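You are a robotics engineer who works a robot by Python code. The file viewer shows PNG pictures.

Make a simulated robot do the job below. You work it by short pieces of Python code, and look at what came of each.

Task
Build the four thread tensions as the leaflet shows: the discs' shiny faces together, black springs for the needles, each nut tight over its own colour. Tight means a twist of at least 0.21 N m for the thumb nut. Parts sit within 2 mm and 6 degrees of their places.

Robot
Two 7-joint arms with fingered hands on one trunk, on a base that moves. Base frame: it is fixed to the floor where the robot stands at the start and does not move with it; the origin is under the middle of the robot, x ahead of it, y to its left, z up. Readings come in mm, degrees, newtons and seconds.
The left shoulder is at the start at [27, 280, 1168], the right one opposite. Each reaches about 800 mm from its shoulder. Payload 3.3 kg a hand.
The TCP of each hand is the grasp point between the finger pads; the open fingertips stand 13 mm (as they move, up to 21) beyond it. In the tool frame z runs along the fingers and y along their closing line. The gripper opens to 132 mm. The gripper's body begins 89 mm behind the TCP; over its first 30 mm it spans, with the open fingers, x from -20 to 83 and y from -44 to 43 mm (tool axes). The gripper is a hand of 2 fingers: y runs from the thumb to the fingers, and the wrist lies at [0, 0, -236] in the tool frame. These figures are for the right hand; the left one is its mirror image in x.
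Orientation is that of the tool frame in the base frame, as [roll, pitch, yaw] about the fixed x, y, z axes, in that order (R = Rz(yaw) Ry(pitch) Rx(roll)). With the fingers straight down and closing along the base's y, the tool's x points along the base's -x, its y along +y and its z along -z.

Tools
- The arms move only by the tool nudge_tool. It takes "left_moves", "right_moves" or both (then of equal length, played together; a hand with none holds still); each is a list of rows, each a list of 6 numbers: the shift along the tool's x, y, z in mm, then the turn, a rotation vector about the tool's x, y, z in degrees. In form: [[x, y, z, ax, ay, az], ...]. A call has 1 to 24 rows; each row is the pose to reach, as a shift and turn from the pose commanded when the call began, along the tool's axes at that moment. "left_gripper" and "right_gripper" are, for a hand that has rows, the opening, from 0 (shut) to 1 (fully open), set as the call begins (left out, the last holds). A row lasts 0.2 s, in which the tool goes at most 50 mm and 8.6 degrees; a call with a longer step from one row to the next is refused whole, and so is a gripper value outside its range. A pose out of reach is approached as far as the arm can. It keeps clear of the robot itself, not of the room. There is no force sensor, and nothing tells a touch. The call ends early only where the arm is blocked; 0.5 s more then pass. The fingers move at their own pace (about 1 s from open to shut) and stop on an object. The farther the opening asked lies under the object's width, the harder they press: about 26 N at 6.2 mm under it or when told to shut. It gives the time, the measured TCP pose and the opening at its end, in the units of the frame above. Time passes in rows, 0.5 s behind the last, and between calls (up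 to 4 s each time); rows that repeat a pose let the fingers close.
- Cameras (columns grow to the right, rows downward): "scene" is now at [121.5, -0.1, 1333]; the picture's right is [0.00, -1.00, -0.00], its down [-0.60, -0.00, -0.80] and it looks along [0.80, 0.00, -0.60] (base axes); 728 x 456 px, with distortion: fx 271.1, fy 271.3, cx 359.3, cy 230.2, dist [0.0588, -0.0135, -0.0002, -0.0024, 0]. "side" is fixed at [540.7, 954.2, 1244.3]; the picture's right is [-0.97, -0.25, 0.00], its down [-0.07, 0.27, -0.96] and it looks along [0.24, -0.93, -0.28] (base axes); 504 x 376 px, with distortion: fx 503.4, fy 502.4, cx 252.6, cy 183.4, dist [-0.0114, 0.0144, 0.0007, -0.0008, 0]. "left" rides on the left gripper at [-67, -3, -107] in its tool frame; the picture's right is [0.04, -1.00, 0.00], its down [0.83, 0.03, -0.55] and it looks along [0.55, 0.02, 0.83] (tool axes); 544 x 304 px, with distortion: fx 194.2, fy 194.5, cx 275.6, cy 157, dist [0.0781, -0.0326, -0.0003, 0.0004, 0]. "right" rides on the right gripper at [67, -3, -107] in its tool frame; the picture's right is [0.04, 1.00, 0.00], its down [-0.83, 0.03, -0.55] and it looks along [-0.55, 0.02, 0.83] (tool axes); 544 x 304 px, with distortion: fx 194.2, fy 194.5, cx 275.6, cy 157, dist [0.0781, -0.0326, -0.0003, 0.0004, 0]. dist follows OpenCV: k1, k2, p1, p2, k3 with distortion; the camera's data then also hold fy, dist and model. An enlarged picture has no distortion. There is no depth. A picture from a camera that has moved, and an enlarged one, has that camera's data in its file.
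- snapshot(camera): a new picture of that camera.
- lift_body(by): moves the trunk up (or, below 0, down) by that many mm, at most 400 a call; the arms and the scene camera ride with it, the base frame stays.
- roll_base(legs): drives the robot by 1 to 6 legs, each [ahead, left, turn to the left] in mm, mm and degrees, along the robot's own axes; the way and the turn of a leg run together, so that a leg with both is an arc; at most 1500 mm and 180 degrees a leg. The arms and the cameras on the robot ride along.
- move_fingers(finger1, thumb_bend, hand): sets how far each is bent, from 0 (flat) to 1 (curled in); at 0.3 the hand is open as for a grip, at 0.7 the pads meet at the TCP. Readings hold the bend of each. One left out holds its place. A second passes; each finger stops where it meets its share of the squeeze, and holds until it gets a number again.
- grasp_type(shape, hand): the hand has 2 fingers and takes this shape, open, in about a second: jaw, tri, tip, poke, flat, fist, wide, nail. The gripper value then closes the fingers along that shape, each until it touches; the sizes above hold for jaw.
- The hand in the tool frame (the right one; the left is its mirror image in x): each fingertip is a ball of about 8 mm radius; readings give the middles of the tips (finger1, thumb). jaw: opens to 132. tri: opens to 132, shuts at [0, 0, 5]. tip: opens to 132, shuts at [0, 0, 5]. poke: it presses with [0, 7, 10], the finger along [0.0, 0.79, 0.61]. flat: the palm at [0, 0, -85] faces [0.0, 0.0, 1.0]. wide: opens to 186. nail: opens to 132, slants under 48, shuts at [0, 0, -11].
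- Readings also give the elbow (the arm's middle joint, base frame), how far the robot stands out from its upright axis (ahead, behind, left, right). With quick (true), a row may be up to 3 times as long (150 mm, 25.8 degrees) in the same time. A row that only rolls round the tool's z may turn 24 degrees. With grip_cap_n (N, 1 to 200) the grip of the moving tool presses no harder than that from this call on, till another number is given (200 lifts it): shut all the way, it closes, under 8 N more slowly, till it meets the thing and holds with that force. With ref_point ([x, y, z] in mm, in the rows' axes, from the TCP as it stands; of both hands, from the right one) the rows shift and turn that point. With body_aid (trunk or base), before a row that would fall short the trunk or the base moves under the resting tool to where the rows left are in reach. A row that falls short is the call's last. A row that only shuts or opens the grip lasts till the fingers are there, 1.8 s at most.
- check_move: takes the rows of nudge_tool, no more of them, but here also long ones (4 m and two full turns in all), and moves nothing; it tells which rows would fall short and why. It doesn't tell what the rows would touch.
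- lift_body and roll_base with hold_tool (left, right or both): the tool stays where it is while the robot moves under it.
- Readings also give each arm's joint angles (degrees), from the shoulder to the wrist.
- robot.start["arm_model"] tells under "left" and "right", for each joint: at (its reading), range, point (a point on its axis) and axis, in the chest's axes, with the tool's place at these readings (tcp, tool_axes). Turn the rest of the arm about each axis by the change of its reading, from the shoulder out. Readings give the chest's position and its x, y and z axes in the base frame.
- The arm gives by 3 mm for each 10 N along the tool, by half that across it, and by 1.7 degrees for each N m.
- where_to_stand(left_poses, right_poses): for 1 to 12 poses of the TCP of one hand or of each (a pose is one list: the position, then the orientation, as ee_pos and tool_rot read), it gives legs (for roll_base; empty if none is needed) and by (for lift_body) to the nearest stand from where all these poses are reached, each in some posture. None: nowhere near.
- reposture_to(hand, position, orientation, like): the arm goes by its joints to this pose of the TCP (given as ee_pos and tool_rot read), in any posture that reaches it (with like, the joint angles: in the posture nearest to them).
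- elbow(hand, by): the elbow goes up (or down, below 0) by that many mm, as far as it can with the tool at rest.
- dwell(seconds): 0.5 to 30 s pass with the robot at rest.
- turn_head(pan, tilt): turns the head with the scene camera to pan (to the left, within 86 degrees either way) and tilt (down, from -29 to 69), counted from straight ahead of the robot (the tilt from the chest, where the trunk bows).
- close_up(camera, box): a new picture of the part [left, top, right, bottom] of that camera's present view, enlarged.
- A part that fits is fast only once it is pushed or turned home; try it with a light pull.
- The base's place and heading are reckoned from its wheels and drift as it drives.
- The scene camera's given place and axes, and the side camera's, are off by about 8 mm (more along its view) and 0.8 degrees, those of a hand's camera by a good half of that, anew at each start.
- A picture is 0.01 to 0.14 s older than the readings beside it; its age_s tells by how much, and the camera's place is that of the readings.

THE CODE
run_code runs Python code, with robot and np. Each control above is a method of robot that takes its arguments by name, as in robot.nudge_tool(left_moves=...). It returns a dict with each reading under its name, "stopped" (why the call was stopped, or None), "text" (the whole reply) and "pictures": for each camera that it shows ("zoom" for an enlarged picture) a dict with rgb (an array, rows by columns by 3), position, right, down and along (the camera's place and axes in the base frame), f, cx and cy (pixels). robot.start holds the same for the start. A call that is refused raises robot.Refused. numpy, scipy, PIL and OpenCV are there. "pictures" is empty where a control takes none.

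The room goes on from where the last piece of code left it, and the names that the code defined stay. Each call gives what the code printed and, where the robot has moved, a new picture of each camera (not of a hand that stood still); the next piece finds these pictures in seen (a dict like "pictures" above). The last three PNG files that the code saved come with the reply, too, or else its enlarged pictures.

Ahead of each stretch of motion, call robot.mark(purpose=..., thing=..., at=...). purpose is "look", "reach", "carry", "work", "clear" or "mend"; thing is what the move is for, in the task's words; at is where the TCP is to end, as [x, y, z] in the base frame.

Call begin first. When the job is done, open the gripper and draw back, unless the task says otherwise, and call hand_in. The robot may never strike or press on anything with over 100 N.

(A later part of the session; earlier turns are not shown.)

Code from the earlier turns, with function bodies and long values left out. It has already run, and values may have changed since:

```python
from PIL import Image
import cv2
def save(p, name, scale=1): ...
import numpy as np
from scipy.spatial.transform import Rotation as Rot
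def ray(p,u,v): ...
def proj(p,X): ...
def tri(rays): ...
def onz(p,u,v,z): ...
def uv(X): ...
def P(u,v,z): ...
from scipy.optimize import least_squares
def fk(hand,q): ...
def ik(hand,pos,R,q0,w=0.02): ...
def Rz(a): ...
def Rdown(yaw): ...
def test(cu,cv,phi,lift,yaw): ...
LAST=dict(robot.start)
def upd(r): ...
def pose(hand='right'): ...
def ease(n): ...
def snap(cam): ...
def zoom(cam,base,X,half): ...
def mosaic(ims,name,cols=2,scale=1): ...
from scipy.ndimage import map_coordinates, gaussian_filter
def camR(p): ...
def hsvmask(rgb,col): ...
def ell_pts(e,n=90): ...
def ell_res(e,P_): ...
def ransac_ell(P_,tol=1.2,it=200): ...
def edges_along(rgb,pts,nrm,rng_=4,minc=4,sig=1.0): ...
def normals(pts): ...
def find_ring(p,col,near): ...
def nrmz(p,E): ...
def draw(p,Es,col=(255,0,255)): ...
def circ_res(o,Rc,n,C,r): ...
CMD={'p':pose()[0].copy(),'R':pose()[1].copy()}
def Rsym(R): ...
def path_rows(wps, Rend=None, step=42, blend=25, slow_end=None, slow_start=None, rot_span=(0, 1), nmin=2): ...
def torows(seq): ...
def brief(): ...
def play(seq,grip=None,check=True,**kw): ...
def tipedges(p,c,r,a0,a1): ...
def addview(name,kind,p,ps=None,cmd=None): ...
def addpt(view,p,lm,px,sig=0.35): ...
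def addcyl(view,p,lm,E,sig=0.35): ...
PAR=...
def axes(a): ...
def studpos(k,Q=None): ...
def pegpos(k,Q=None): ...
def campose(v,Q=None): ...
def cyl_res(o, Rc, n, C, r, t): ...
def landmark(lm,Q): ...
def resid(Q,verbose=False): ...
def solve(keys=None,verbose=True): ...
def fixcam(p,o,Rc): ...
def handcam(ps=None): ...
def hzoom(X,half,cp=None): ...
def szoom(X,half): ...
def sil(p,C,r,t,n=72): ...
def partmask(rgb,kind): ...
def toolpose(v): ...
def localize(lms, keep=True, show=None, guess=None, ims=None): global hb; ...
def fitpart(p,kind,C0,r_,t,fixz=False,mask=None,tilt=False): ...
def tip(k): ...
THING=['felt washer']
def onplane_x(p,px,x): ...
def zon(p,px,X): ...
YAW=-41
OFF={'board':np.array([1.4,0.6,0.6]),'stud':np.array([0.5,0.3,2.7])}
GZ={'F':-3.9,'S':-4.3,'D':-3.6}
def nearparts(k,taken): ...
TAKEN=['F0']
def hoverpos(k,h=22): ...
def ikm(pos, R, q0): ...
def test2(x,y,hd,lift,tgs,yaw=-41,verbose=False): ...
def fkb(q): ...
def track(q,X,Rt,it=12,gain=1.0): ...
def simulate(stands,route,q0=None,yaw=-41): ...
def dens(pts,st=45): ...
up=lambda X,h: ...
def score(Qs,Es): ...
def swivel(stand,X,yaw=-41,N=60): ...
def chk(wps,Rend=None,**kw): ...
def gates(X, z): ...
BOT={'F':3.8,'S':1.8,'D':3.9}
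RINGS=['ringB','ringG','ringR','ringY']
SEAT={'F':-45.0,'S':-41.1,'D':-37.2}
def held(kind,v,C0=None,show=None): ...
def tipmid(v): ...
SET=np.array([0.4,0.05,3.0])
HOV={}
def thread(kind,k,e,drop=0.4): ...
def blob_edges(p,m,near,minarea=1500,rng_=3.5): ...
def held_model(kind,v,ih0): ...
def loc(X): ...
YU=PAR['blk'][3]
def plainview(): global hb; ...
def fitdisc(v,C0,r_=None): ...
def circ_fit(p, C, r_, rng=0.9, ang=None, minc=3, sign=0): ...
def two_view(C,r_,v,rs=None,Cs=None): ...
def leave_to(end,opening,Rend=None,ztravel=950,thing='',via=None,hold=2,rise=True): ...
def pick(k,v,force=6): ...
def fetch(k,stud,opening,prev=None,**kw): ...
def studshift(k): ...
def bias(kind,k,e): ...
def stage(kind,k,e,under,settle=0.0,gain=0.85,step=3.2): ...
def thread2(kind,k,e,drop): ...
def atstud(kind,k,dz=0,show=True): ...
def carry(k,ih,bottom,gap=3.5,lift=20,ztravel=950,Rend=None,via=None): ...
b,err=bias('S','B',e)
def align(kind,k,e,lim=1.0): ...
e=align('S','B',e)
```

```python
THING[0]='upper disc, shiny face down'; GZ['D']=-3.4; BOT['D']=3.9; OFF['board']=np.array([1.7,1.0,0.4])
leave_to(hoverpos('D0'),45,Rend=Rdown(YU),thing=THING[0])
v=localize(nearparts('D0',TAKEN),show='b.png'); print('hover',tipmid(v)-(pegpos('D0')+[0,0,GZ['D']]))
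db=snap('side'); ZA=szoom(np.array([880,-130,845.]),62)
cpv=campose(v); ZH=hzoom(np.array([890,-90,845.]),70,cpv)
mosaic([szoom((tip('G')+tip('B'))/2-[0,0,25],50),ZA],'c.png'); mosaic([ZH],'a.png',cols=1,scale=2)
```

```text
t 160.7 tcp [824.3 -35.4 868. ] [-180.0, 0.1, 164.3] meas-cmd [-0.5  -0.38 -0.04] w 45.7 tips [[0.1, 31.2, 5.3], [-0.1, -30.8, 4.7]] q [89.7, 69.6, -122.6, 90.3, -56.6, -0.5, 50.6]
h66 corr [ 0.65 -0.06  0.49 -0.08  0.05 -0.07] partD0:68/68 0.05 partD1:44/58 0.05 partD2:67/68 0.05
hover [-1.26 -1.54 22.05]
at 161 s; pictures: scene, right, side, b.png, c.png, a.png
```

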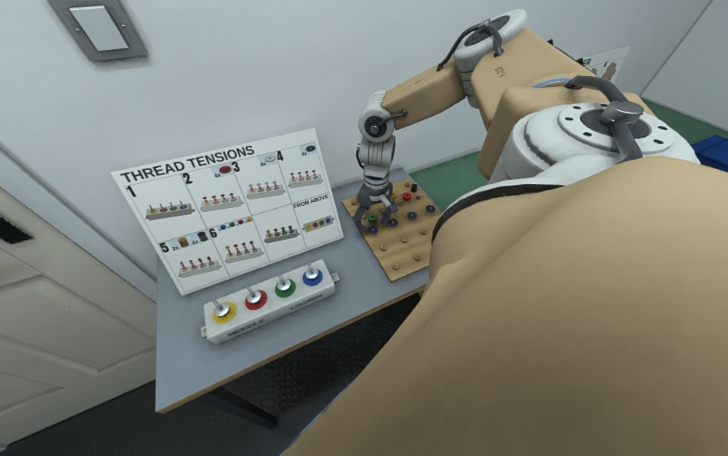

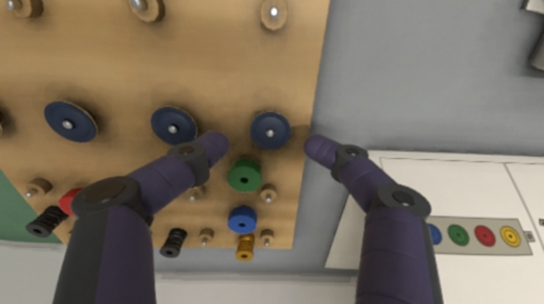

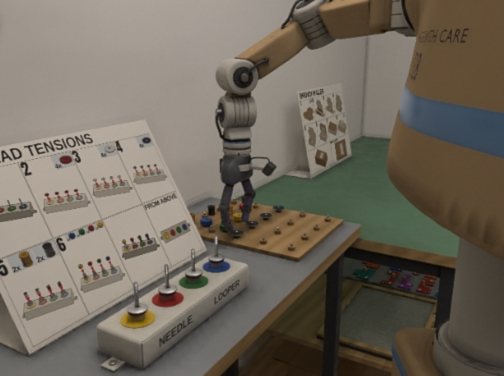

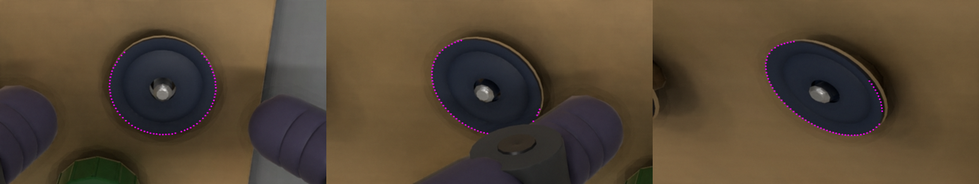

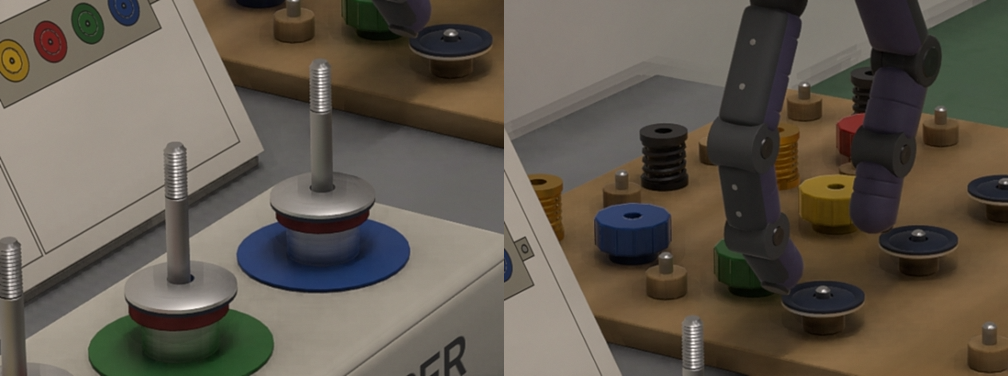

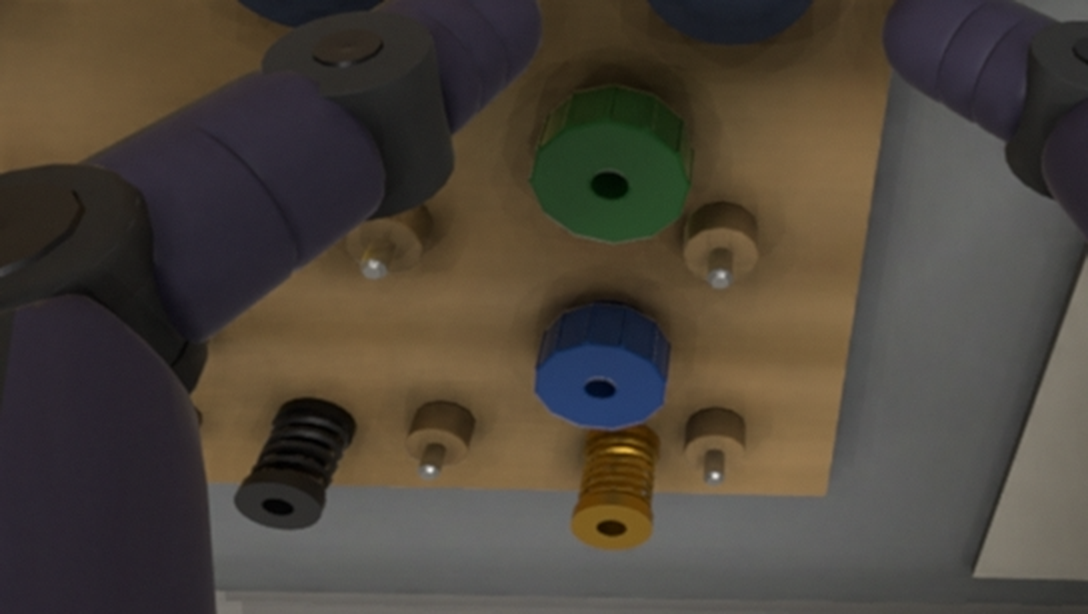

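```python
MAPV=[(ZH,{'nG':(304.5,92),'nB':(300,194),'gA':(305.5,263.5),'kA':(139,253.5)})]
def pick(k,v,force=6):
    goal=pegpos(k)+[0,0,GZ[k[0]]]; d=goal-tipmid(v); d[:2]*=0.7; a=CMD['p']+[d[0],d[1],0]
    robot.mark(purpose='reach',thing=THING[0],at=[float(x) for x in CMD['p']+d])
    play([(a+[0,0,d[2]*s],CMD['R']) for s in (0.25,0.55,0.82,1)])
    v=localize(nearparts(k,TAKEN),guess=PAR['v_'+v][:3]); tp,tR=toolpose(v); C0=landmark('part'+k,PAR)[0]
    C,tl,im=held_model('D',v,tR.T@(C0-tp)); ih=tR.T@(C-tp)
    e=tipmid(v)-(C+goal-C0); et=CMD['R'].T@e; print('tips - goal, tool axes',et,'part vs map',C-C0)
    if abs(et[0])>1.2 or abs(et[1])>2.2 or et[2]>0.7 or et[2]<-1.2:
        play([(CMD['p']-0.8*e,CMD['R'])]); ih=ih+0.8*et
    play([(CMD['p'],CMD['R'])],grip=0,grip_cap_n=force); TAKEN.append(k)
    v=plainview(); tp,tR=toolpose(v); ih[1]=0.5*ih[1]-0.3
    for _ in range(3): C,tl,im=held_model('D',v,ih); ih=tR.T@(C-tp)
    HOV['v']=v; HOV['ih']=ih
    return ih,tl,im
ih,tl,im=pick('D0',v); mosaic([im],'b.png',cols=1)
assert abs(tl).max()<4 and 21<LAST['right_width']<30
carry('Y',ih,ih[2]+BOT['D'],Rend=Rdown(YAW))
e,tl=atstud('D','Y')
X,err,ims=two_view(tip('Y')+e,PAR['ddisc'][0],HOV['v']); print('rim',X-tip('Y'),err)
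X,err,ims2=two_view(tip('Y')+e-[0,0,0.8],3.55,HOV['v']); print('hole',X-tip('Y'),err); mosaic(ims+ims2,'c.png')
```

```text
t 162.4 tcp [826.5 -33.2 846.1] [179.9, 0.1, 164.2] meas-cmd [0.82 0.74 0.11] w 45.7 tips [[0.1, 31.2, 5.3], [-0.1, -30.8, 4.7]] q [85.4, 67.0, -122.7, 87.0, -52.4, -0.3, 50.6]
h67 corr [-0.03 -0.05  0.55 -0.15  0.07  0.  ] partD0:68/68 0.05 partD1:32/42 0.04 partD2:68/68 0.04
held: in tool [ 0.93 -0.65  2.89] tilt [ 0.1  -2.86] n 71 72 rms 0.03
tips - goal, tool axes [-1.23  0.65  0.77] part vs map [-1.1   0.39  0.97]
t 162.8 tcp [825.8 -32.8 847.5] [-180.0, 0.0, 164.2] meas-cmd [1.21 1.37 0.9 ] w 45.7 tips [[0.1, 31.2, 5.3], [-0.1, -30.8, 4.7]] q [85.4, 67.2, -122.7, 87.5, -52.6, -0.5, 50.7]
t 164.5 tcp [825.7 -33.1 847.4] [180.0, 0.1, 164.3] meas-cmd [1.11 1.07 0.8 ] w 25.6 tips [[0.5, 19.2, 5.2], [0.3, -20.9, 4.8]] q [85.4, 67.2, -122.7, 87.4, -52.6, -0.5, 50.7]
held: in tool [-0.46 -0.81  2.86] tilt [-1.02 -1.49] n 69 69 rms 0.03
held: in tool [-0.5  -0.83  2.92] tilt [-0.98 -1.59] n 68 71 rms 0.03
held: in tool [-0.53 -0.83  2.98] tilt [-0.94 -1.69] n 68 71 rms 0.03
t 169.2 tcp [855.  379.3 931.3] [179.9, 0.0, 139.2] meas-cmd [1.18 0.48 1.18] w 24.7 tips [[0.2, 19.5, 4.4], [-0.2, -20.7, 3.9]] q [93.4, 2.4, -114.4, 67.4, -68.2, 11.9, 121.8]
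h69 corr [-1.26 -0.52  1.24  0.02  0.   -0.12] ringB:52/75 0.03 ringG:49/81 0.04 ringR:52/75 0.04 ringY:53/88 0.04
held: in tool [-1.67 -0.41  3.24] tilt [ 0.76 -1.79] n 48 48 rms 0.03
held: in tool [-1.66 -0.4   3.23] tilt [ 0.75 -1.78] n 50 50 rms 0.03
part - stud tip [ 0.33 -0.87  6.57] true - cmd [-0.08 -0.04  2.42]
rim [ 0.77 -1.59  5.57] 0.4368540487540914
hole [ 1.1  -1.39  5.02] 0.40629623595935493
at 169 s; pictures: scene, right, side, b.png, a.png, c.png
```

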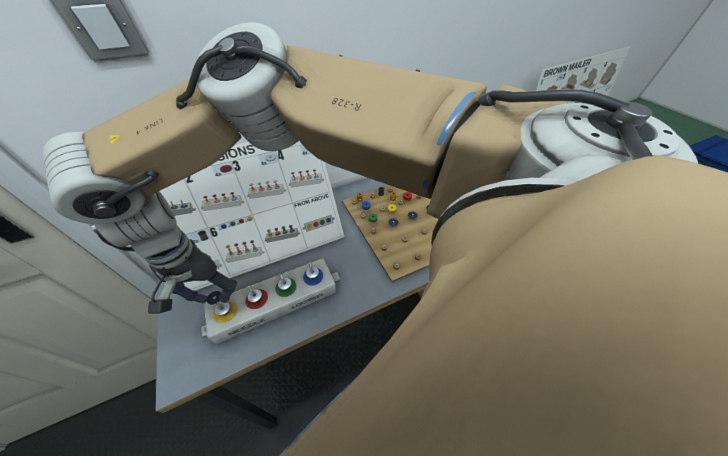

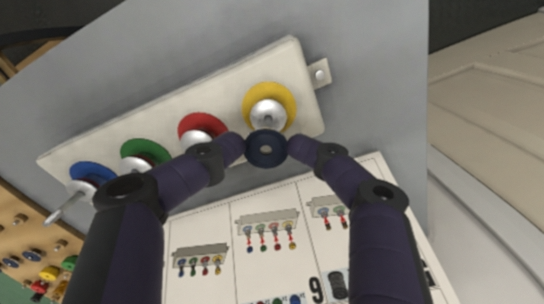

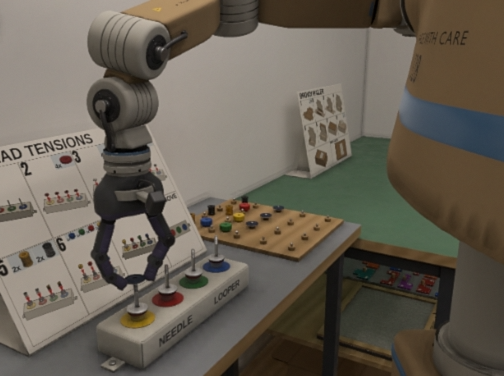

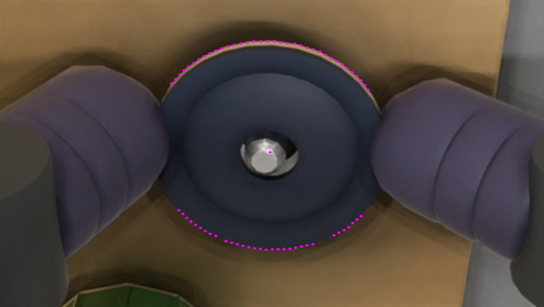

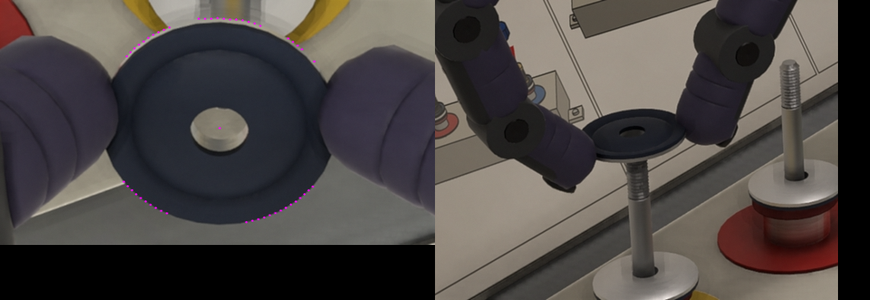

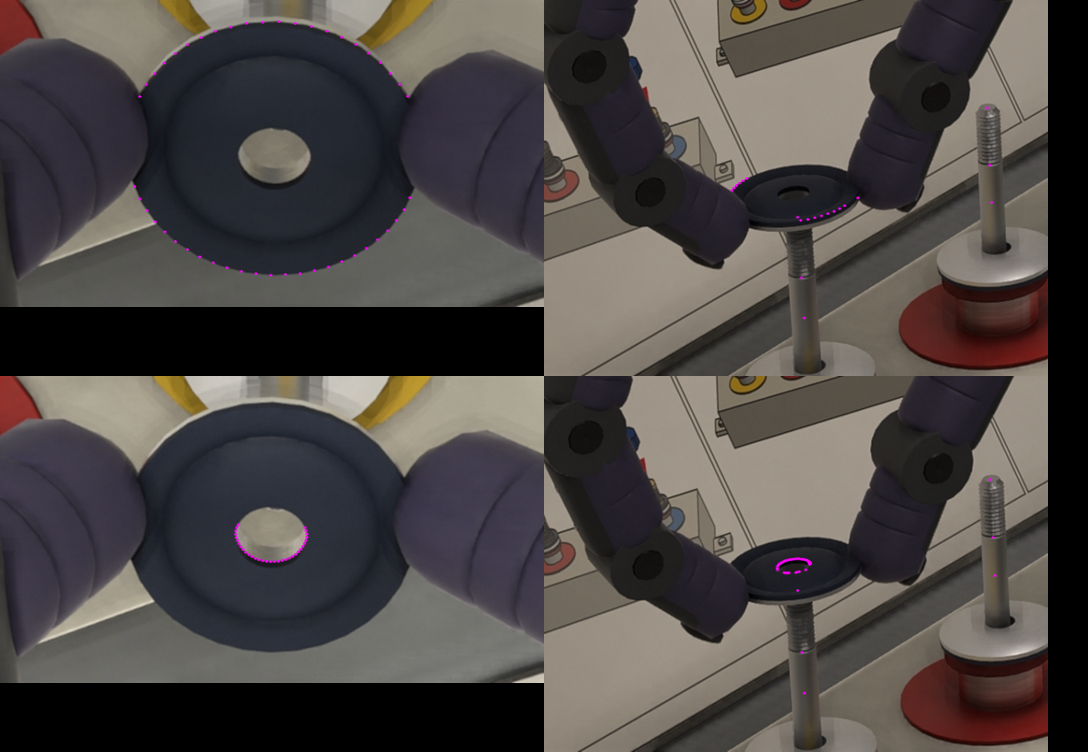

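```python
def signed_edges(p,q,n,rng,score,minc=3):
    im=gaussian_filter(p['rgb'].astype(float),(0.8,0.8,0)); s=np.arange(-rng-1,rng+1.01,0.25); X=q[:,None,:]+s[None,:,None]*n[:,None,:]
    V=np.stack([map_coordinates(im[...,c],[X[...,1],X[...,0]],order=1,mode='nearest') for c in range(3)],-1)
    G=score(V[:,8:],V[:,:-8]); ss=s[4:-4]; k=G.argmax(1); ok=(k>0)&(k<G.shape[1]-1)&(G.max(1)>minc); off=np.zeros(len(q))
    for i in np.where(ok)[0]:
        lo=max(0,k[i]-6);hi=min(G.shape[1],k[i]+7); w=np.clip(G[i,lo:hi]-0.7*G[i,k[i]],0,None); off[i]=(w*ss[lo:hi]).sum()/w.sum()
    return q+off[:,None]*n,ok
brighter=lambda o,i:(o-i)[...,:2].mean(-1)
def jointfit(pics,C0,r_,t,tR,score=brighter,xmin=0.45,rngs=(1.6,0.7),fit_r=False,minc=3,tiltprior=(2,5),posprior=2.0):
    x=np.r_[C0,0,0,r_,t]
    def frame(x): return x[:3],Rot.from_rotvec(tR@np.radians([x[3],x[4],0])).as_matrix()
    for rng in rngs:
        data=[]
        for p in pics:
            C,Rt=frame(x); pp=fixcam(p,C+Rt.T@(p['position']-C),Rt.T@camR(p)); q=sil(pp,C,x[5],x[6],90); n=normals(q); n*=np.sign(((q-q.mean(0))*n).sum(1))[:,None]
            E,ok=signed_edges(p,q,n,rng*p['f']/np.linalg.norm(C-p['position']),score,minc); nn=nrmz(p,E)
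            d=nn@camR(p).T; d/=np.linalg.norm(d,axis=1)[:,None]
            if xmin:
                for s in (-1,1):
                    for off in (np.array([0,s*(r_+6),t/2]),np.array([0,s*(r_+13),t/2-7])):
                        ok&=np.linalg.norm(np.cross(C+tR@(off+[0,0,1.5])-p['position'],d),axis=1)>9.2
            data.append((p,E[ok],nn[ok]))
        def f(x,raw=False):
            C,Rt=frame(x); rs=[cyl_res(C+Rt.T@(p['position']-C),Rt.T@camR(p),nn,C,x[5],x[6]) for p,E,nn in data]
            if raw: return rs
            return np.r_[np.concatenate(rs)/0.12,x[3]/tiltprior[0],x[4]/tiltprior[1],(C-C0)/posprior,(x[5]-r_)/(0.5 if fit_r else 0.005),(x[6]-t)/(0.5 if fit_r else 0.005)]
        for fs in (4,1.5): x=least_squares(f,x,loss='cauchy',f_scale=fs).x
    rs=f(x,True); info=' '.join('%d/%d %.2f'%((np.abs(a)<.3).sum(),len(a),a[np.abs(a)<.3].std()) for a in rs)
    return x,info,[draw(p,[E[np.abs(a)<.3],proj(p,x[:3])]) for (p,E,nn),a in zip(data,rs)]
v=HOV['v']; tp,tR=toolpose(v); C0=tip('Y')+[0.8,-1.4,5.6]
pics=[hzoom(C0,20,campose(v)),szoom(C0,20)]
x,info,ims=jointfit(pics,C0,14.4,0.8,tR,fit_r=True); print(x[:3]-tip('Y'),x[3:],info,tR.T@(x[:3]-tp))
x1,info,_=jointfit(pics[:1],C0,x[5],x[6],tR); print(x1[:3]-tip('Y'),x1[3:],info)
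mosaic(ims,'a.png',scale=1.3)
```

```text
[ 1.63 -2.11  4.51] [ 0.62  0.23 14.47  0.84] 65/65 0.02 49/50 0.02 [-3.46 -0.48  5.29]
[ 1.7  -2.17  4.35] [ 0.7  -0.   14.47  0.84] 65/65 0.02
at 169 s; pictures: a.png
```

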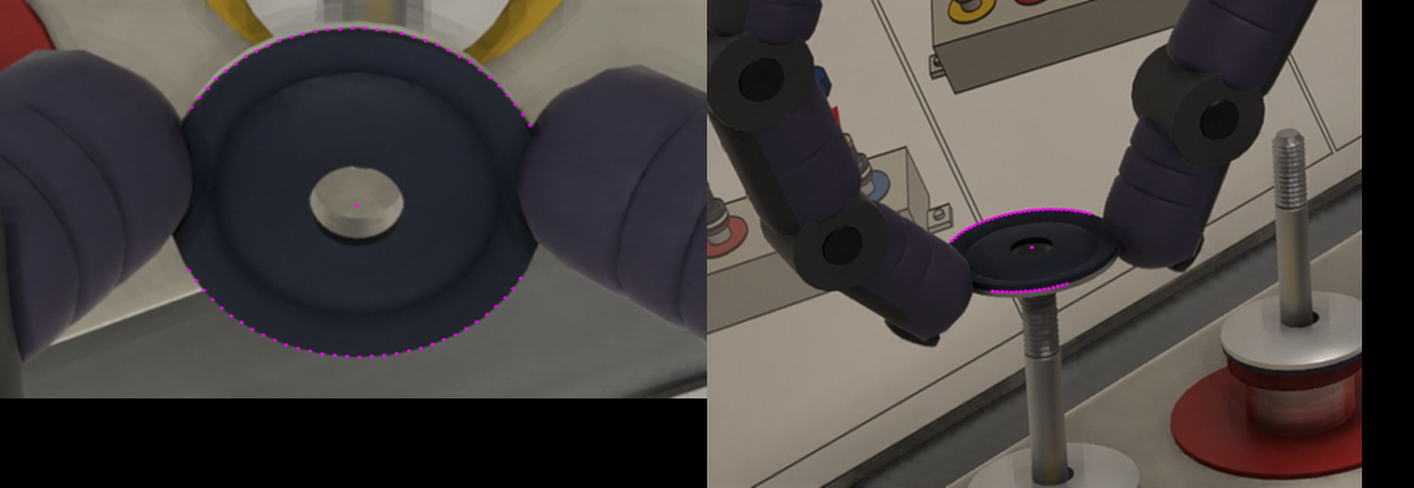

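```python
RD,TD=14.47,0.84
def heldD(v,ih0,xmin=0.45,side=False,rngs=(1.6,0.7)):
    tp,tR=toolpose(v); C0=tp+tR@ih0; pics=[hzoom(C0,20,campose(v))]+([szoom(C0,20)] if side else [])
    x,info,ims=jointfit(pics,C0,RD,TD,tR,xmin=xmin,rngs=rngs); print('dark disc in tool',tR.T@(x[:3]-tp),'tilt',x[3:5],info)
    return x[:3],x[3:5],ims[0]
_atstudS=atstud
def atstud(kind,k,dz=0,show=True):
    v=localize(RINGS); C,tl,im=heldD(v,HOV['ih'],side=(dz==0),rngs=(2.2,1.2,0.7)); tp,tR=toolpose(v); HOV['ih']=tR.T@(C-tp)
    e=C-tip(k); HOV['off']=tp-CMD['p']; HOV['v']=v; HOV['b']=np.zeros(3); print('part - stud tip',e,'true - cmd',HOV['off'])
    if show: mosaic([im,szoom(tip(k)+[0,0,dz],28)],'a.png',scale=0.8)
    return e,tl
HOV['ih']=tR.T@(x[:3]-tp); e=x[:3]-tip('Y'); es=e-0.4*(HOV['off']-SET)
play([(CMD['p']+[-0.5*es[0],-0.5*es[1],1.0],CMD['R']),(CMD['p']+[-es[0],-es[1],0.8],CMD['R'])])
e,tl=atstud('D','Y')
```

```text
t 169.8 tcp [853.1 380.5 931.4] [179.9, 0.0, 139.2] meas-cmd [ 1.1  -0.39  0.48] w 24.7 tips [[0.2, 19.5, 4.4], [-0.2, -20.7, 3.9]] q [93.4, 2.1, -114.2, 67.4, -68.4, 11.8, 122.1]
h70 corr [-1.01 -0.14  1.68  0.01  0.01 -0.14] ringB:49/69 0.03 ringG:47/79 0.04 ringR:52/74 0.04 ringY:52/86 0.05
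dark disc in tool [-3.87 -0.48  6.1 ] tilt [ 1.39 -1.68] 66/66 0.08 52/53 0.06
part - stud tip [ 0.3  -0.79  4.24] true - cmd [ 0.1  -0.52  2.16]
at 170 s; pictures: scene, side, a.png
```

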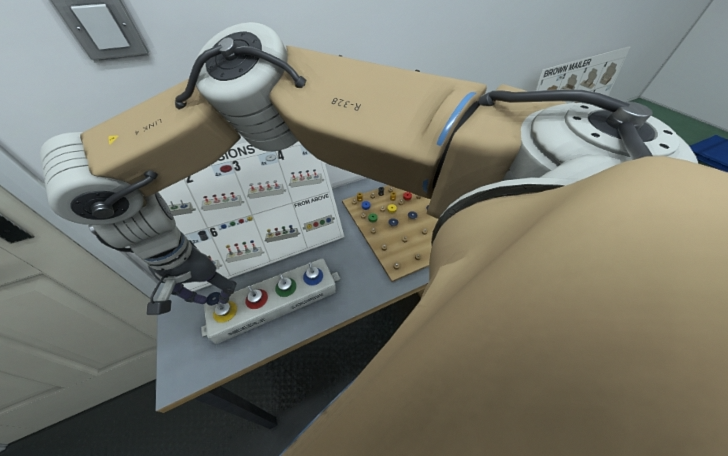

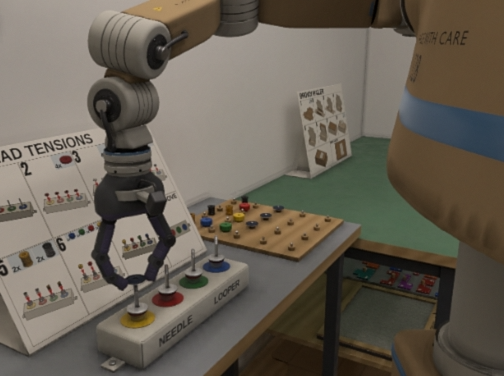

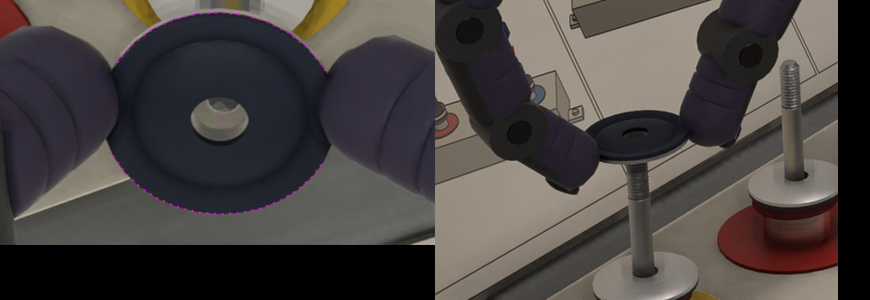

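```python
a=CMD['p']+[-0.7,0.75,0]
robot.mark(purpose='carry',thing=THING[0],at=[float(x) for x in a-[0,0,35]])
play([(a-[0,0,z],CMD['R']) for z in (1.0,4,8)])
v=localize(RINGS); tp,tR=toolpose(v)
mosaic([hzoom(tipmid(v),22,campose(v)),szoom(tip('Y')-[0,0,18],30)],'a.png')
```

```text
t 170.9 tcp [851.9 384.  924.2] [179.9, 0.0, 139.2] meas-cmd [0.6  2.36 1.28] w 23.9 tips [[0.3, 17.9, 4.8], [0.1, -17.7, 2.8]] q [92.4, 1.6, -114.5, 66.5, -67.8, 11.3, 121.9]
h71 corr [-0.56 -1.4   1.41  0.05 -0.02 -0.09] ringB:49/69 0.03 ringG:47/82 0.03 ringR:52/77 0.04 ringY:52/81 0.06
at 171 s; pictures: scene, right, side, a.png
```

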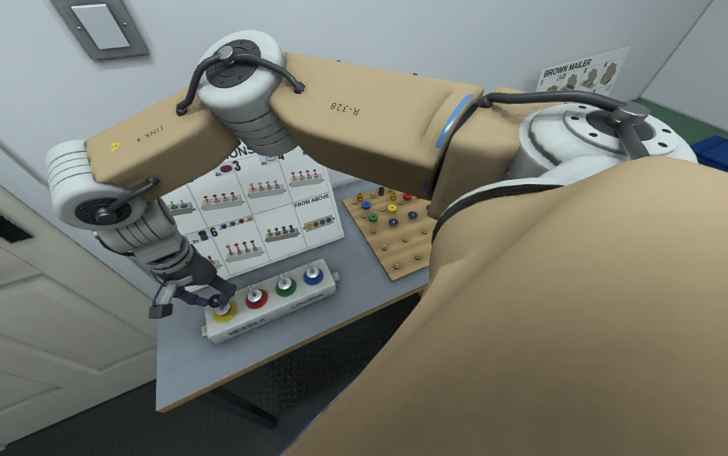

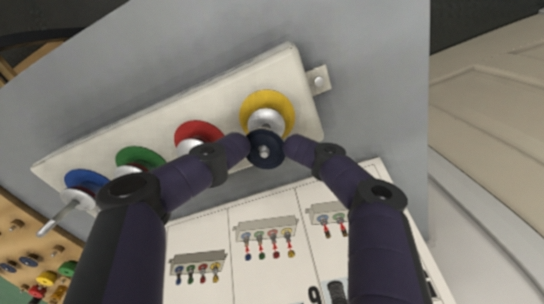

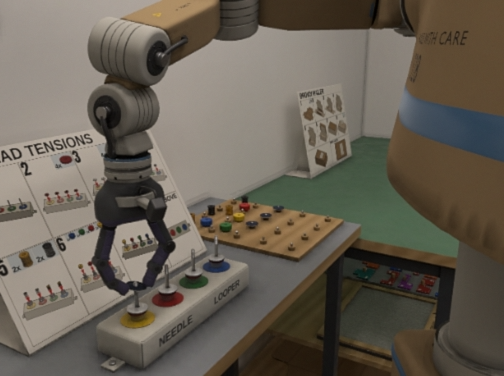

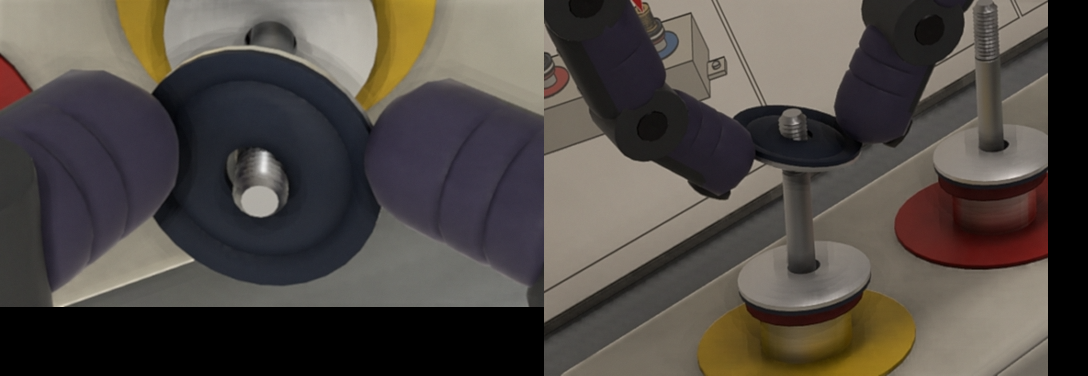

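```python
robot.mark(purpose='clear',thing=THING[0],at=[float(x) for x in CMD['p']])
play([(CMD['p'],CMD['R'])],grip=45/132)
v=plainview()
mosaic([hzoom(tip('Y')-[0,0,25],28,campose(v)),szoom(tip('Y')-[0,0,25],28)],'a.png')
```

```text
t 171.8 tcp [851.5 382.2 924.9] [-180.0, 0.0, 139.2] meas-cmd [0.2  0.56 1.98] w 43.1 tips [[0.4, 31.0, 4.6], [-0.2, -31.1, 5.3]] q [92.4, 1.6, -114.5, 66.5, -67.8, 11.3, 121.9]
at 172 s; pictures: scene, right, side, a.png
```

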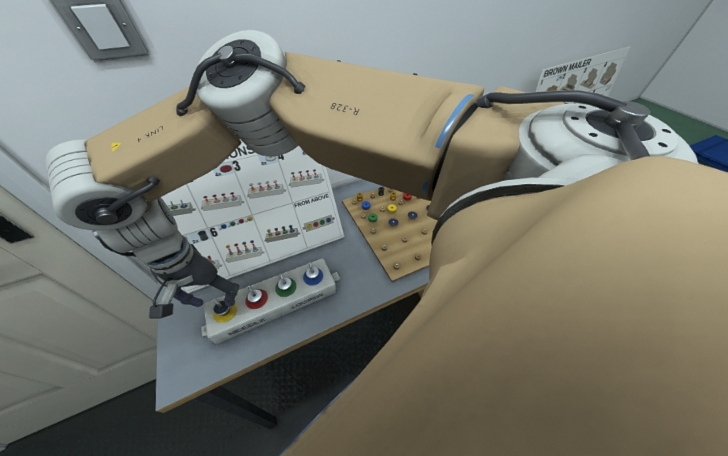

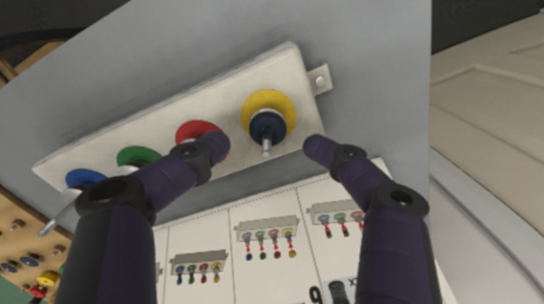

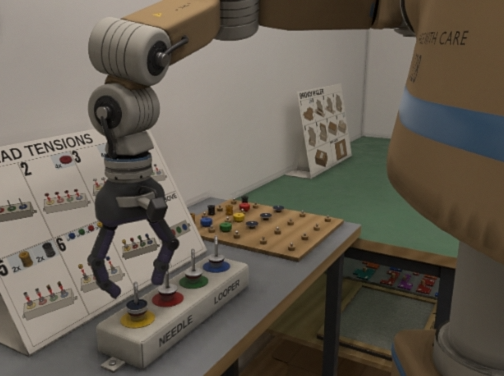

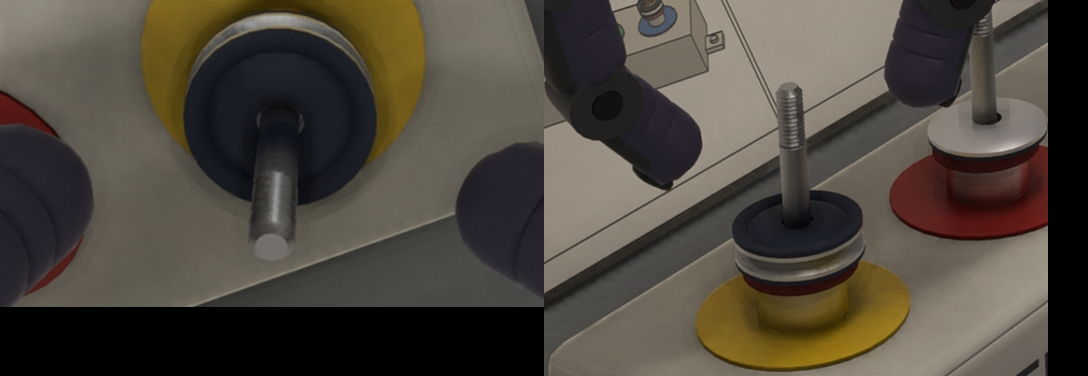

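```python
def stacktop(k,z,v=None):
    C0=tip(k)+[0,0,z]; x,info,ims=jointfit([szoom(C0,20)]+([hzoom(C0,20,campose(v))] if v else []),C0,RD,TD,Rdown(YAW),xmin=0,posprior=1.0,tiltprior=(5,5))
    print('upper disc on',k,x[:3]-tip(k),'tilt',x[3:5],info); return ims
v=localize(RINGS); stacktop('Y',-33.3,v)
GOALD=np.array([0.1,0.,3.5])
def pickD(k,force=6):
    v=plainview(); tp,tR=toolpose(v); C0=landmark('part'+k,PAR)[0]; tpe=CMD['p']+OFF['board']
    C,tl,im=heldD(v,CMD['R'].T@(C0-tpe),xmin=0,rngs=(3,1.5,0.7)); ih=tR.T@(C-tp); d=CMD['R']@(ih-GOALD); assert np.hypot(d[0],d[1])<4 and 17<-d[2]<27
    d[:2]*=0.75; a=CMD['p']+[d[0],d[1],0]
    robot.mark(purpose='reach',thing=THING[0],at=[float(x) for x in CMD['p']+d])
    play([(a+[0,0,d[2]*s],CMD['R']) for s in (0.25,0.55,0.82,1)])
    for _ in range(2):
        v=plainview(); tp,tR=toolpose(v); C,tl,im=heldD(v,GOALD,xmin=0,rngs=(2.5,1.2,0.7)); et=tR.T@(C-tp)-GOALD
        if abs(et[0])<0.6 and abs(et[1])<1.6 and abs(et[2])<0.55: break
        play([(CMD['p']+0.85*CMD['R']@et,CMD['R'])])
    play([(CMD['p'],CMD['R'])],grip=0,grip_cap_n=force); TAKEN.append(k)
    v=plainview(); tp,tR=toolpose(v); C,tl,im=heldD(v,GOALD,rngs=(2.2,1.2,0.7)); HOV['ih']=tR.T@(C-tp)
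    return HOV['ih'],tl,im
OFF['board']=np.array([1.0,0.5,0.5])
leave_to(hoverpos('D1'),None,Rend=Rdown(YU),thing=THING[0],hold=0)
ih,tl,im=pickD('D1'); mosaic([im,szoom(pegpos('D1'),25)],'a.png')
```

```text
h73 corr [-0.52 -0.56  0.53  0.05 -0.02 -0.14] ringB:48/76 0.04 ringG:49/81 0.04 ringR:48/79 0.04 ringY:51/81 0.05
upper disc on Y [ -0.09   0.16 -33.44] tilt [ 0.15 -0.45] 85/85 0.07 83/86 0.05
t 175.3 tcp [ 809.1 -100.4  867.1] [179.7, -0.1, 164.0] meas-cmd [ 1.81 -2.79 -0.84] w 43.9 tips [[0.4, 31.0, 4.6], [-0.2, -31.1, 5.3]] q [88.4, 77.2, -121.5, 84.7, -56.5, 2.7, 38.7]
dark disc in tool [ 0.35  1.35 26.33] tilt [-0.54 -1.56] 74/87 0.10
t 177.1 tcp [808.5 -96.6 843.7] [179.7, 0.0, 164.0] meas-cmd [ 1.12 -0.02 -1.41] w 44.1 tips [[-0.1, 30.7, 5.0], [-0.2, -31.1, 5.3]] q [83.7, 74.6, -122.0, 82.6, -51.4, 3.0, 39.8]
dark disc in tool [-0.75 -1.56  3.45] tilt [-0.22 -0.54] 81/86 0.06
t 177.5 tcp [809.1 -98.1 844.3] [179.7, 0.0, 164.0] meas-cmd [ 1.39 -0.04 -0.85] w 44.2 tips [[-0.1, 30.7, 5.0], [-0.2, -31.1, 5.3]] q [83.6, 74.5, -122.0, 82.2, -51.3, 3.2, 39.6]
dark disc in tool [-0.5  -2.22  3.56] tilt [-0.23 -0.49] 80/86 0.06
t 178.0 tcp [809.2 -99.2 845.6] [179.7, 0.0, 164.0] meas-cmd [1.51 0.82 0.5 ] w 44.2 tips [[-0.1, 30.7, 5.0], [-0.2, -31.1, 5.3]] q [83.5, 74.6, -122.0, 81.7, -51.2, 3.5, 39.2]
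t 178.9 tcp [ 808.6 -100.3  845.1] [179.8, 0.0, 164.0] meas-cmd [ 0.91 -0.28 -0.  ] w 22.2 tips [[-0.5, 22.7, 6.8], [0.5, -20.1, 5.8]] q [83.6, 74.6, -122.0, 81.8, -51.3, 3.4, 39.2]
dark disc in tool [0.94 1.52 3.77] tilt [-0.2  -0.86] 57/63 0.05
at 179 s; pictures: scene, right, side, a.png
```

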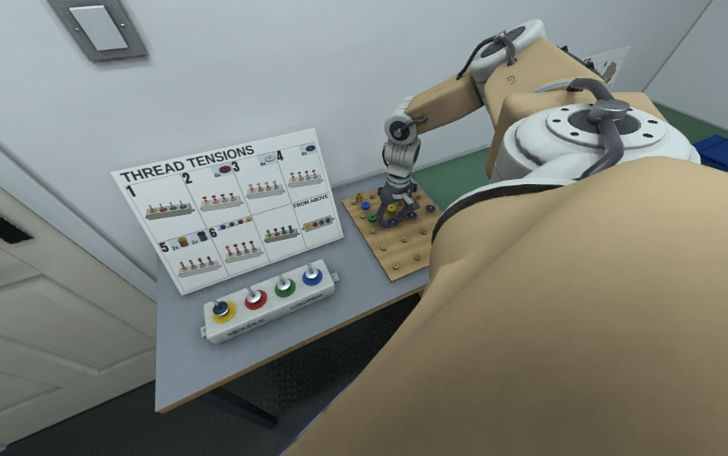

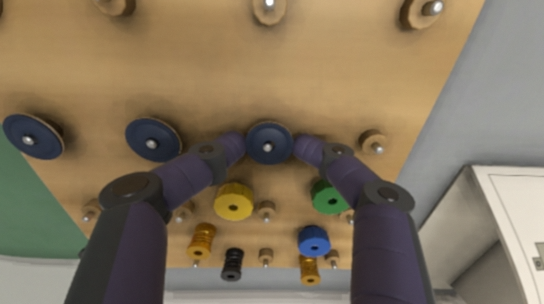

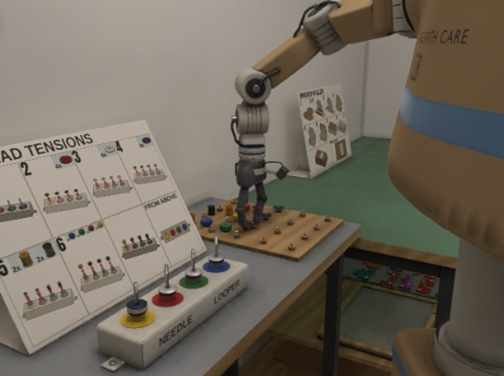

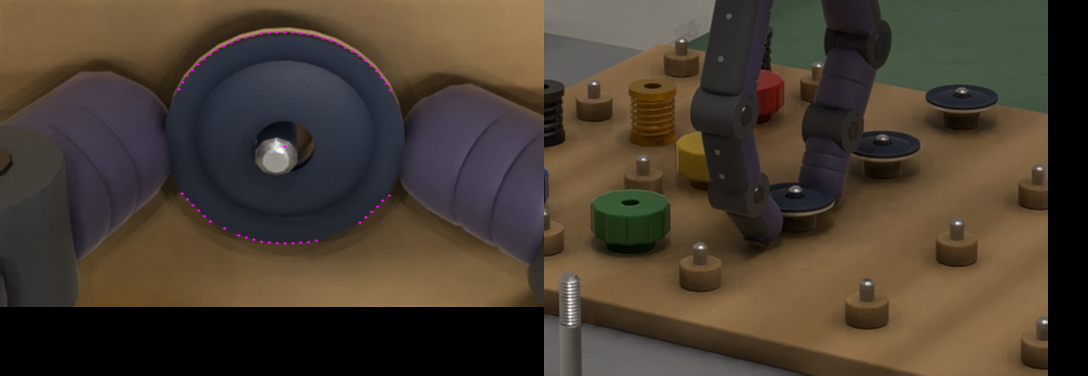

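```python
import glob,os
fs=sorted(glob.glob('*_zoom.png'),key=lambda s:int(s.split('_')[0])); ref=np.array(Image.open('b.png').convert('RGB')).astype(int); print(ref.shape,len(fs))
best=sorted([(np.abs(np.array(Image.open(f).convert('RGB')).astype(int)-ref).mean(),f) for f in fs[-140:] if Image.open(f).size==(ref.shape[1],ref.shape[0])])[:3]; print(best)
im=Image.open(best[0][1]); print(im.info)
```

```text
(307, 544, 3) 0
[]
Traceback (most recent call last):
  File "code73", line 5, in <module>
    im=Image.open(best[0][1]); print(im.info)
                  ~~~~^^^
IndexError: list index out of range
at 179 s; pictures: none, as the robot has not moved
```

```python
v=plainview(); tp,tR=toolpose(v); C0=tp+tR@np.array([-0.5,-0.83,2.92]); p=hzoom(C0,20,campose(v)); print(proj(p,tp+tR@np.array([-0.53,-0.83,2.98])),p['f'])
rgb=np.array(Image.open('b.png').convert('RGB')); pk=((rgb[...,0].astype(int)-rgb[...,1]>45)&(rgb[...,2].astype(int)-rgb[...,1]>45)).astype(np.uint8)
q=dict(p); q['rgb']=cv2.inpaint(rgb,cv2.dilate(pk,np.ones((2,2),np.uint8)),2,cv2.INPAINT_TELEA); c=proj(p,tp+tR@np.array([-0.53,-0.83,2.98]))[0]; q['cx']+=269.5-c[0]; q['cy']+=152-c[1]
x,info,ims=jointfit([q],C0,RD,TD,tR,rngs=(1.5,1,0.7)); print('first dark disc after closing',tR.T@(x[:3]-tp),x[3:5],info)
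C,tl,im=heldD(v,np.array([0.9,1.5,3.8])); brief(); mosaic([ims[0],im],'a.png')
```

```text
[[269.63 151.67]] 975.4
first dark disc after closing [-2.39 -0.93  5.16] [-1.44  0.22] 56/63 0.06
dark disc in tool [0.94 1.54 3.78] tilt [-0.02 -0.8 ] 57/62 0.05
t 178.9 tcp [ 808.6 -100.3  845.1] [179.8, 0.0, 164.0] meas-cmd [ 0.91 -0.28 -0.  ] w 22.2 tips [[-0.5, 22.7, 6.8], [0.5, -20.1, 5.8]] q [83.6, 74.6, -122.0, 81.8, -51.3, 3.4, 39.2]
at 179 s; pictures: a.png
```

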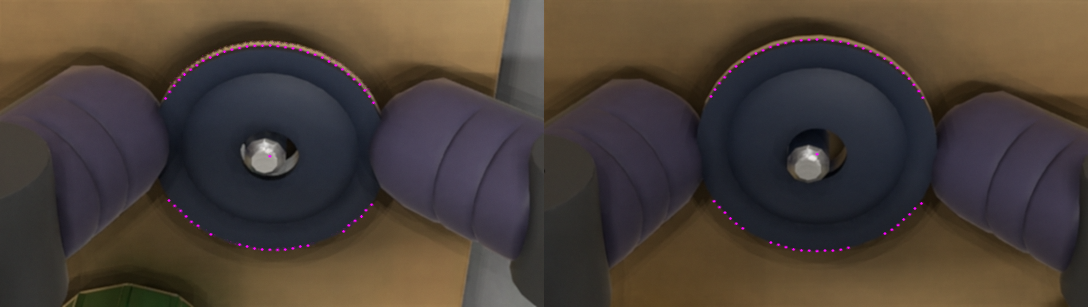

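```python
GOALD=np.array([0.0,0.,4.15])
robot.mark(purpose='mend',thing=THING[0],at=[float(x) for x in CMD['p']+CMD['R']@[0.6,0.6,-0.7]])
play([(CMD['p']+CMD['R']@[0.6,0.6,-0.7],CMD['R'])]*2,grip=36/132)
v=plainview(); tp,tR=toolpose(v); C,tl,im=heldD(v,GOALD,xmin=0,rngs=(2.5,1.2,0.7)); et=tR.T@(C-tp)-GOALD
if abs(et[0])<0.8 and abs(et[1])<2 and abs(et[2])<0.6:
    play([(CMD['p'],CMD['R'])],grip=0,grip_cap_n=6)
    v=plainview(); tp,tR=toolpose(v); C,tl,im=heldD(v,GOALD,rngs=(2.2,1.2,0.7)); HOV['ih']=ih=tR.T@(C-tp)
mosaic([im,szoom(pegpos('D1'),25)],'a.png')
```

```text
t 179.8 tcp [808.5 -98.5 844.9] [179.7, 0.0, 164.0] meas-cmd [ 1.23  0.77 -0.9 ] w 40.1 tips [[0.1, 29.0, 4.8], [0.5, -27.9, 5.0]] q [83.6, 74.7, -121.9, 82.1, -51.4, 3.3, 39.3]
dark disc in tool [0.79 0.92 3.58] tilt [-0.35 -0.21] 79/87 0.09
t 181.0 tcp [808.6 -98.6 844.8] [179.7, 0.0, 164.0] meas-cmd [ 1.33  0.67 -1.  ] w 26.7 tips [[-0.4, 21.4, 4.9], [-0.4, -20.1, 4.1]] q [83.6, 74.7, -121.9, 82.1, -51.3, 3.3, 39.3]
dark disc in tool [1.05 0.7  2.9 ] tilt [ 0.15 -0.38] 56/59 0.04
at 181 s; pictures: scene, right, side, a.png
```

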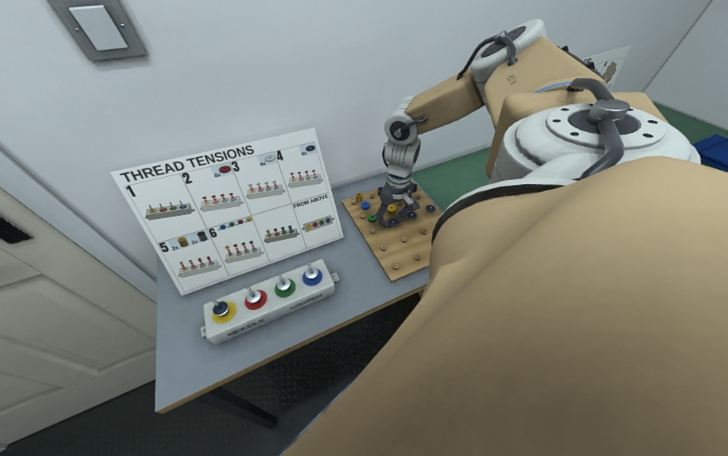

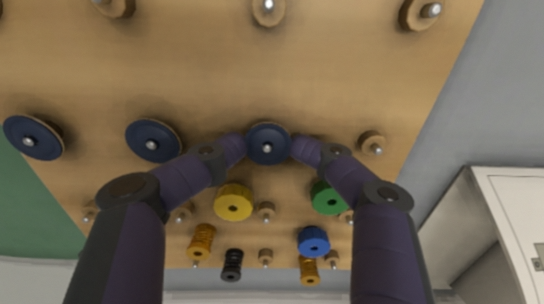

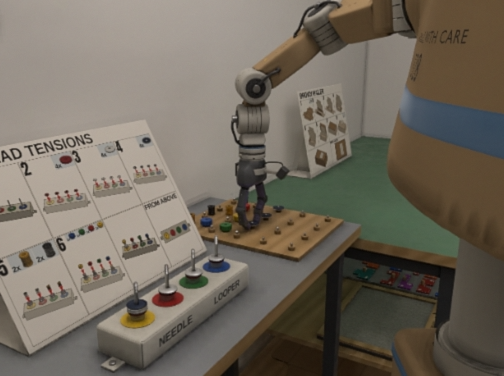

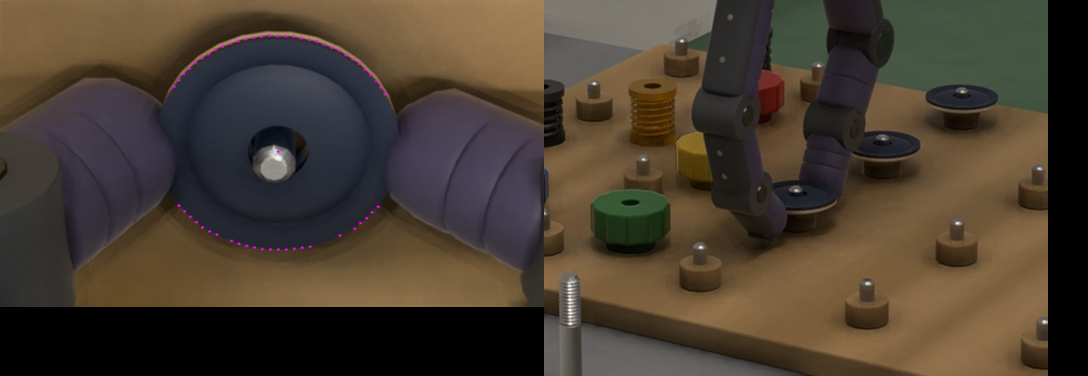

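```python
MAPH=[hzoom(np.array([890,-110,845.]),75,campose(v))]
carry('R',ih,ih[2]+BOT['D'],Rend=Rdown(YAW),gap=4)
e,tl=atstud('D','R')
```

```text
t 185.3 tcp [838.1 314.2 932.3] [179.9, 0.0, 139.0] meas-cmd [1.53 0.14 1.76] w 25.0 tips [[-0.4, 21.4, 4.9], [-0.2, -20.3, 5.6]] q [94.4, 16.5, -112.5, 87.0, -68.7, 4.8, 125.9]
h81 corr [-0.81  0.37  0.36 -0.02  0.01 -0.04] ringB:51/86 0.03 ringG:41/70 0.03 ringR:50/82 0.04 ringY:53/84 0.05
dark disc in tool [2.   1.05 3.48] tilt [ 0.4  -0.73] 58/59 0.02 60/60 0.04
part - stud tip [0.12 1.67 6.44] true - cmd [0.72 0.51 2.12]
at 185 s; pictures: scene, right, side, a.png
```

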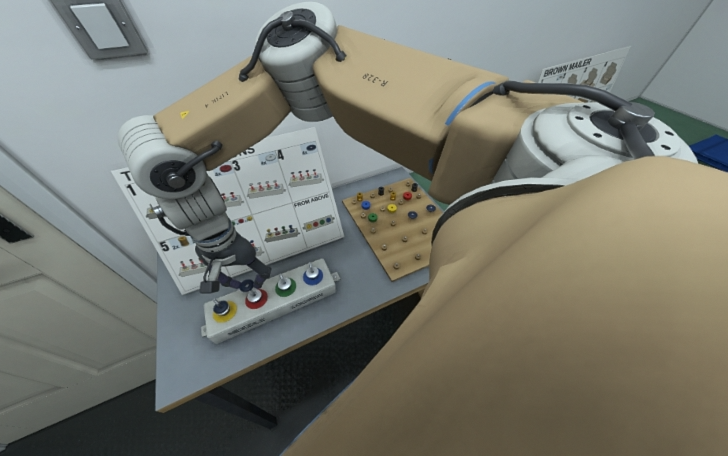

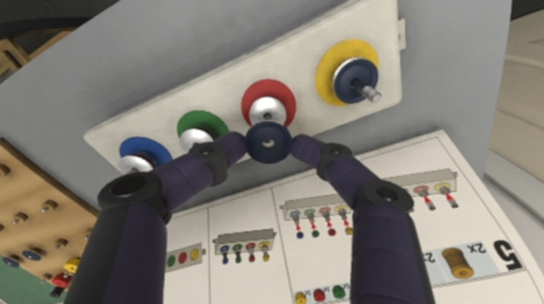

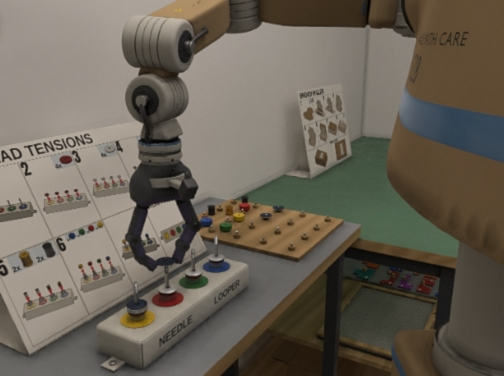

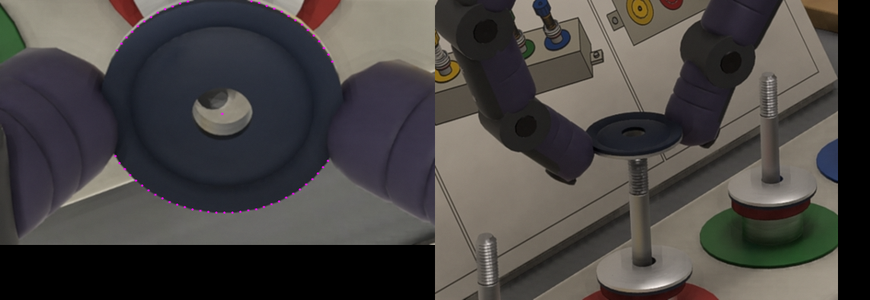

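```python
def first_stage(k,e,creep=0.0):
    es=e-0.5*(HOV['off']-SET)+CMD['R']@[creep,0,0]; a=CMD['p']-0.95*np.array([es[0],es[1],0]); gap=e[2]-BOT['D']; D=gap+7
    robot.mark(purpose='carry',thing=THING[0],at=[float(x) for x in a-[0,0,gap+34]])
    play([(a-[0,0,z],CMD['R']) for z in (0.3,max(0.6,gap-1),gap+1.5,gap+4.5,D)])
    return atstud('D',k,dz=-8)
e,tl=first_stage('R',e,0.25)
```

```text
t 186.8 tcp [837.7 312.5 922.4] [180.0, 0.0, 139.0] meas-cmd [ 0.91 -0.04  1.4 ] w 25.0 tips [[-0.4, 21.4, 4.9], [-0.2, -20.3, 5.6]] q [93.2, 16.7, -112.9, 86.6, -67.9, 3.8, 125.4]
h82 corr [-0.99 -0.36  0.76  0.03 -0.01 -0.05] ringB:49/83 0.03 ringG:44/73 0.04 ringR:54/89 0.03 ringY:53/81 0.05
dark disc in tool [1.92 1.08 3.67] tilt [ 0.15 -0.89] 65/66 0.02
part - stud tip [-0.38 -0.8  -3.25] true - cmd [-0.07 -0.4   2.16]
at 187 s; pictures: scene, right, side, a.png
```

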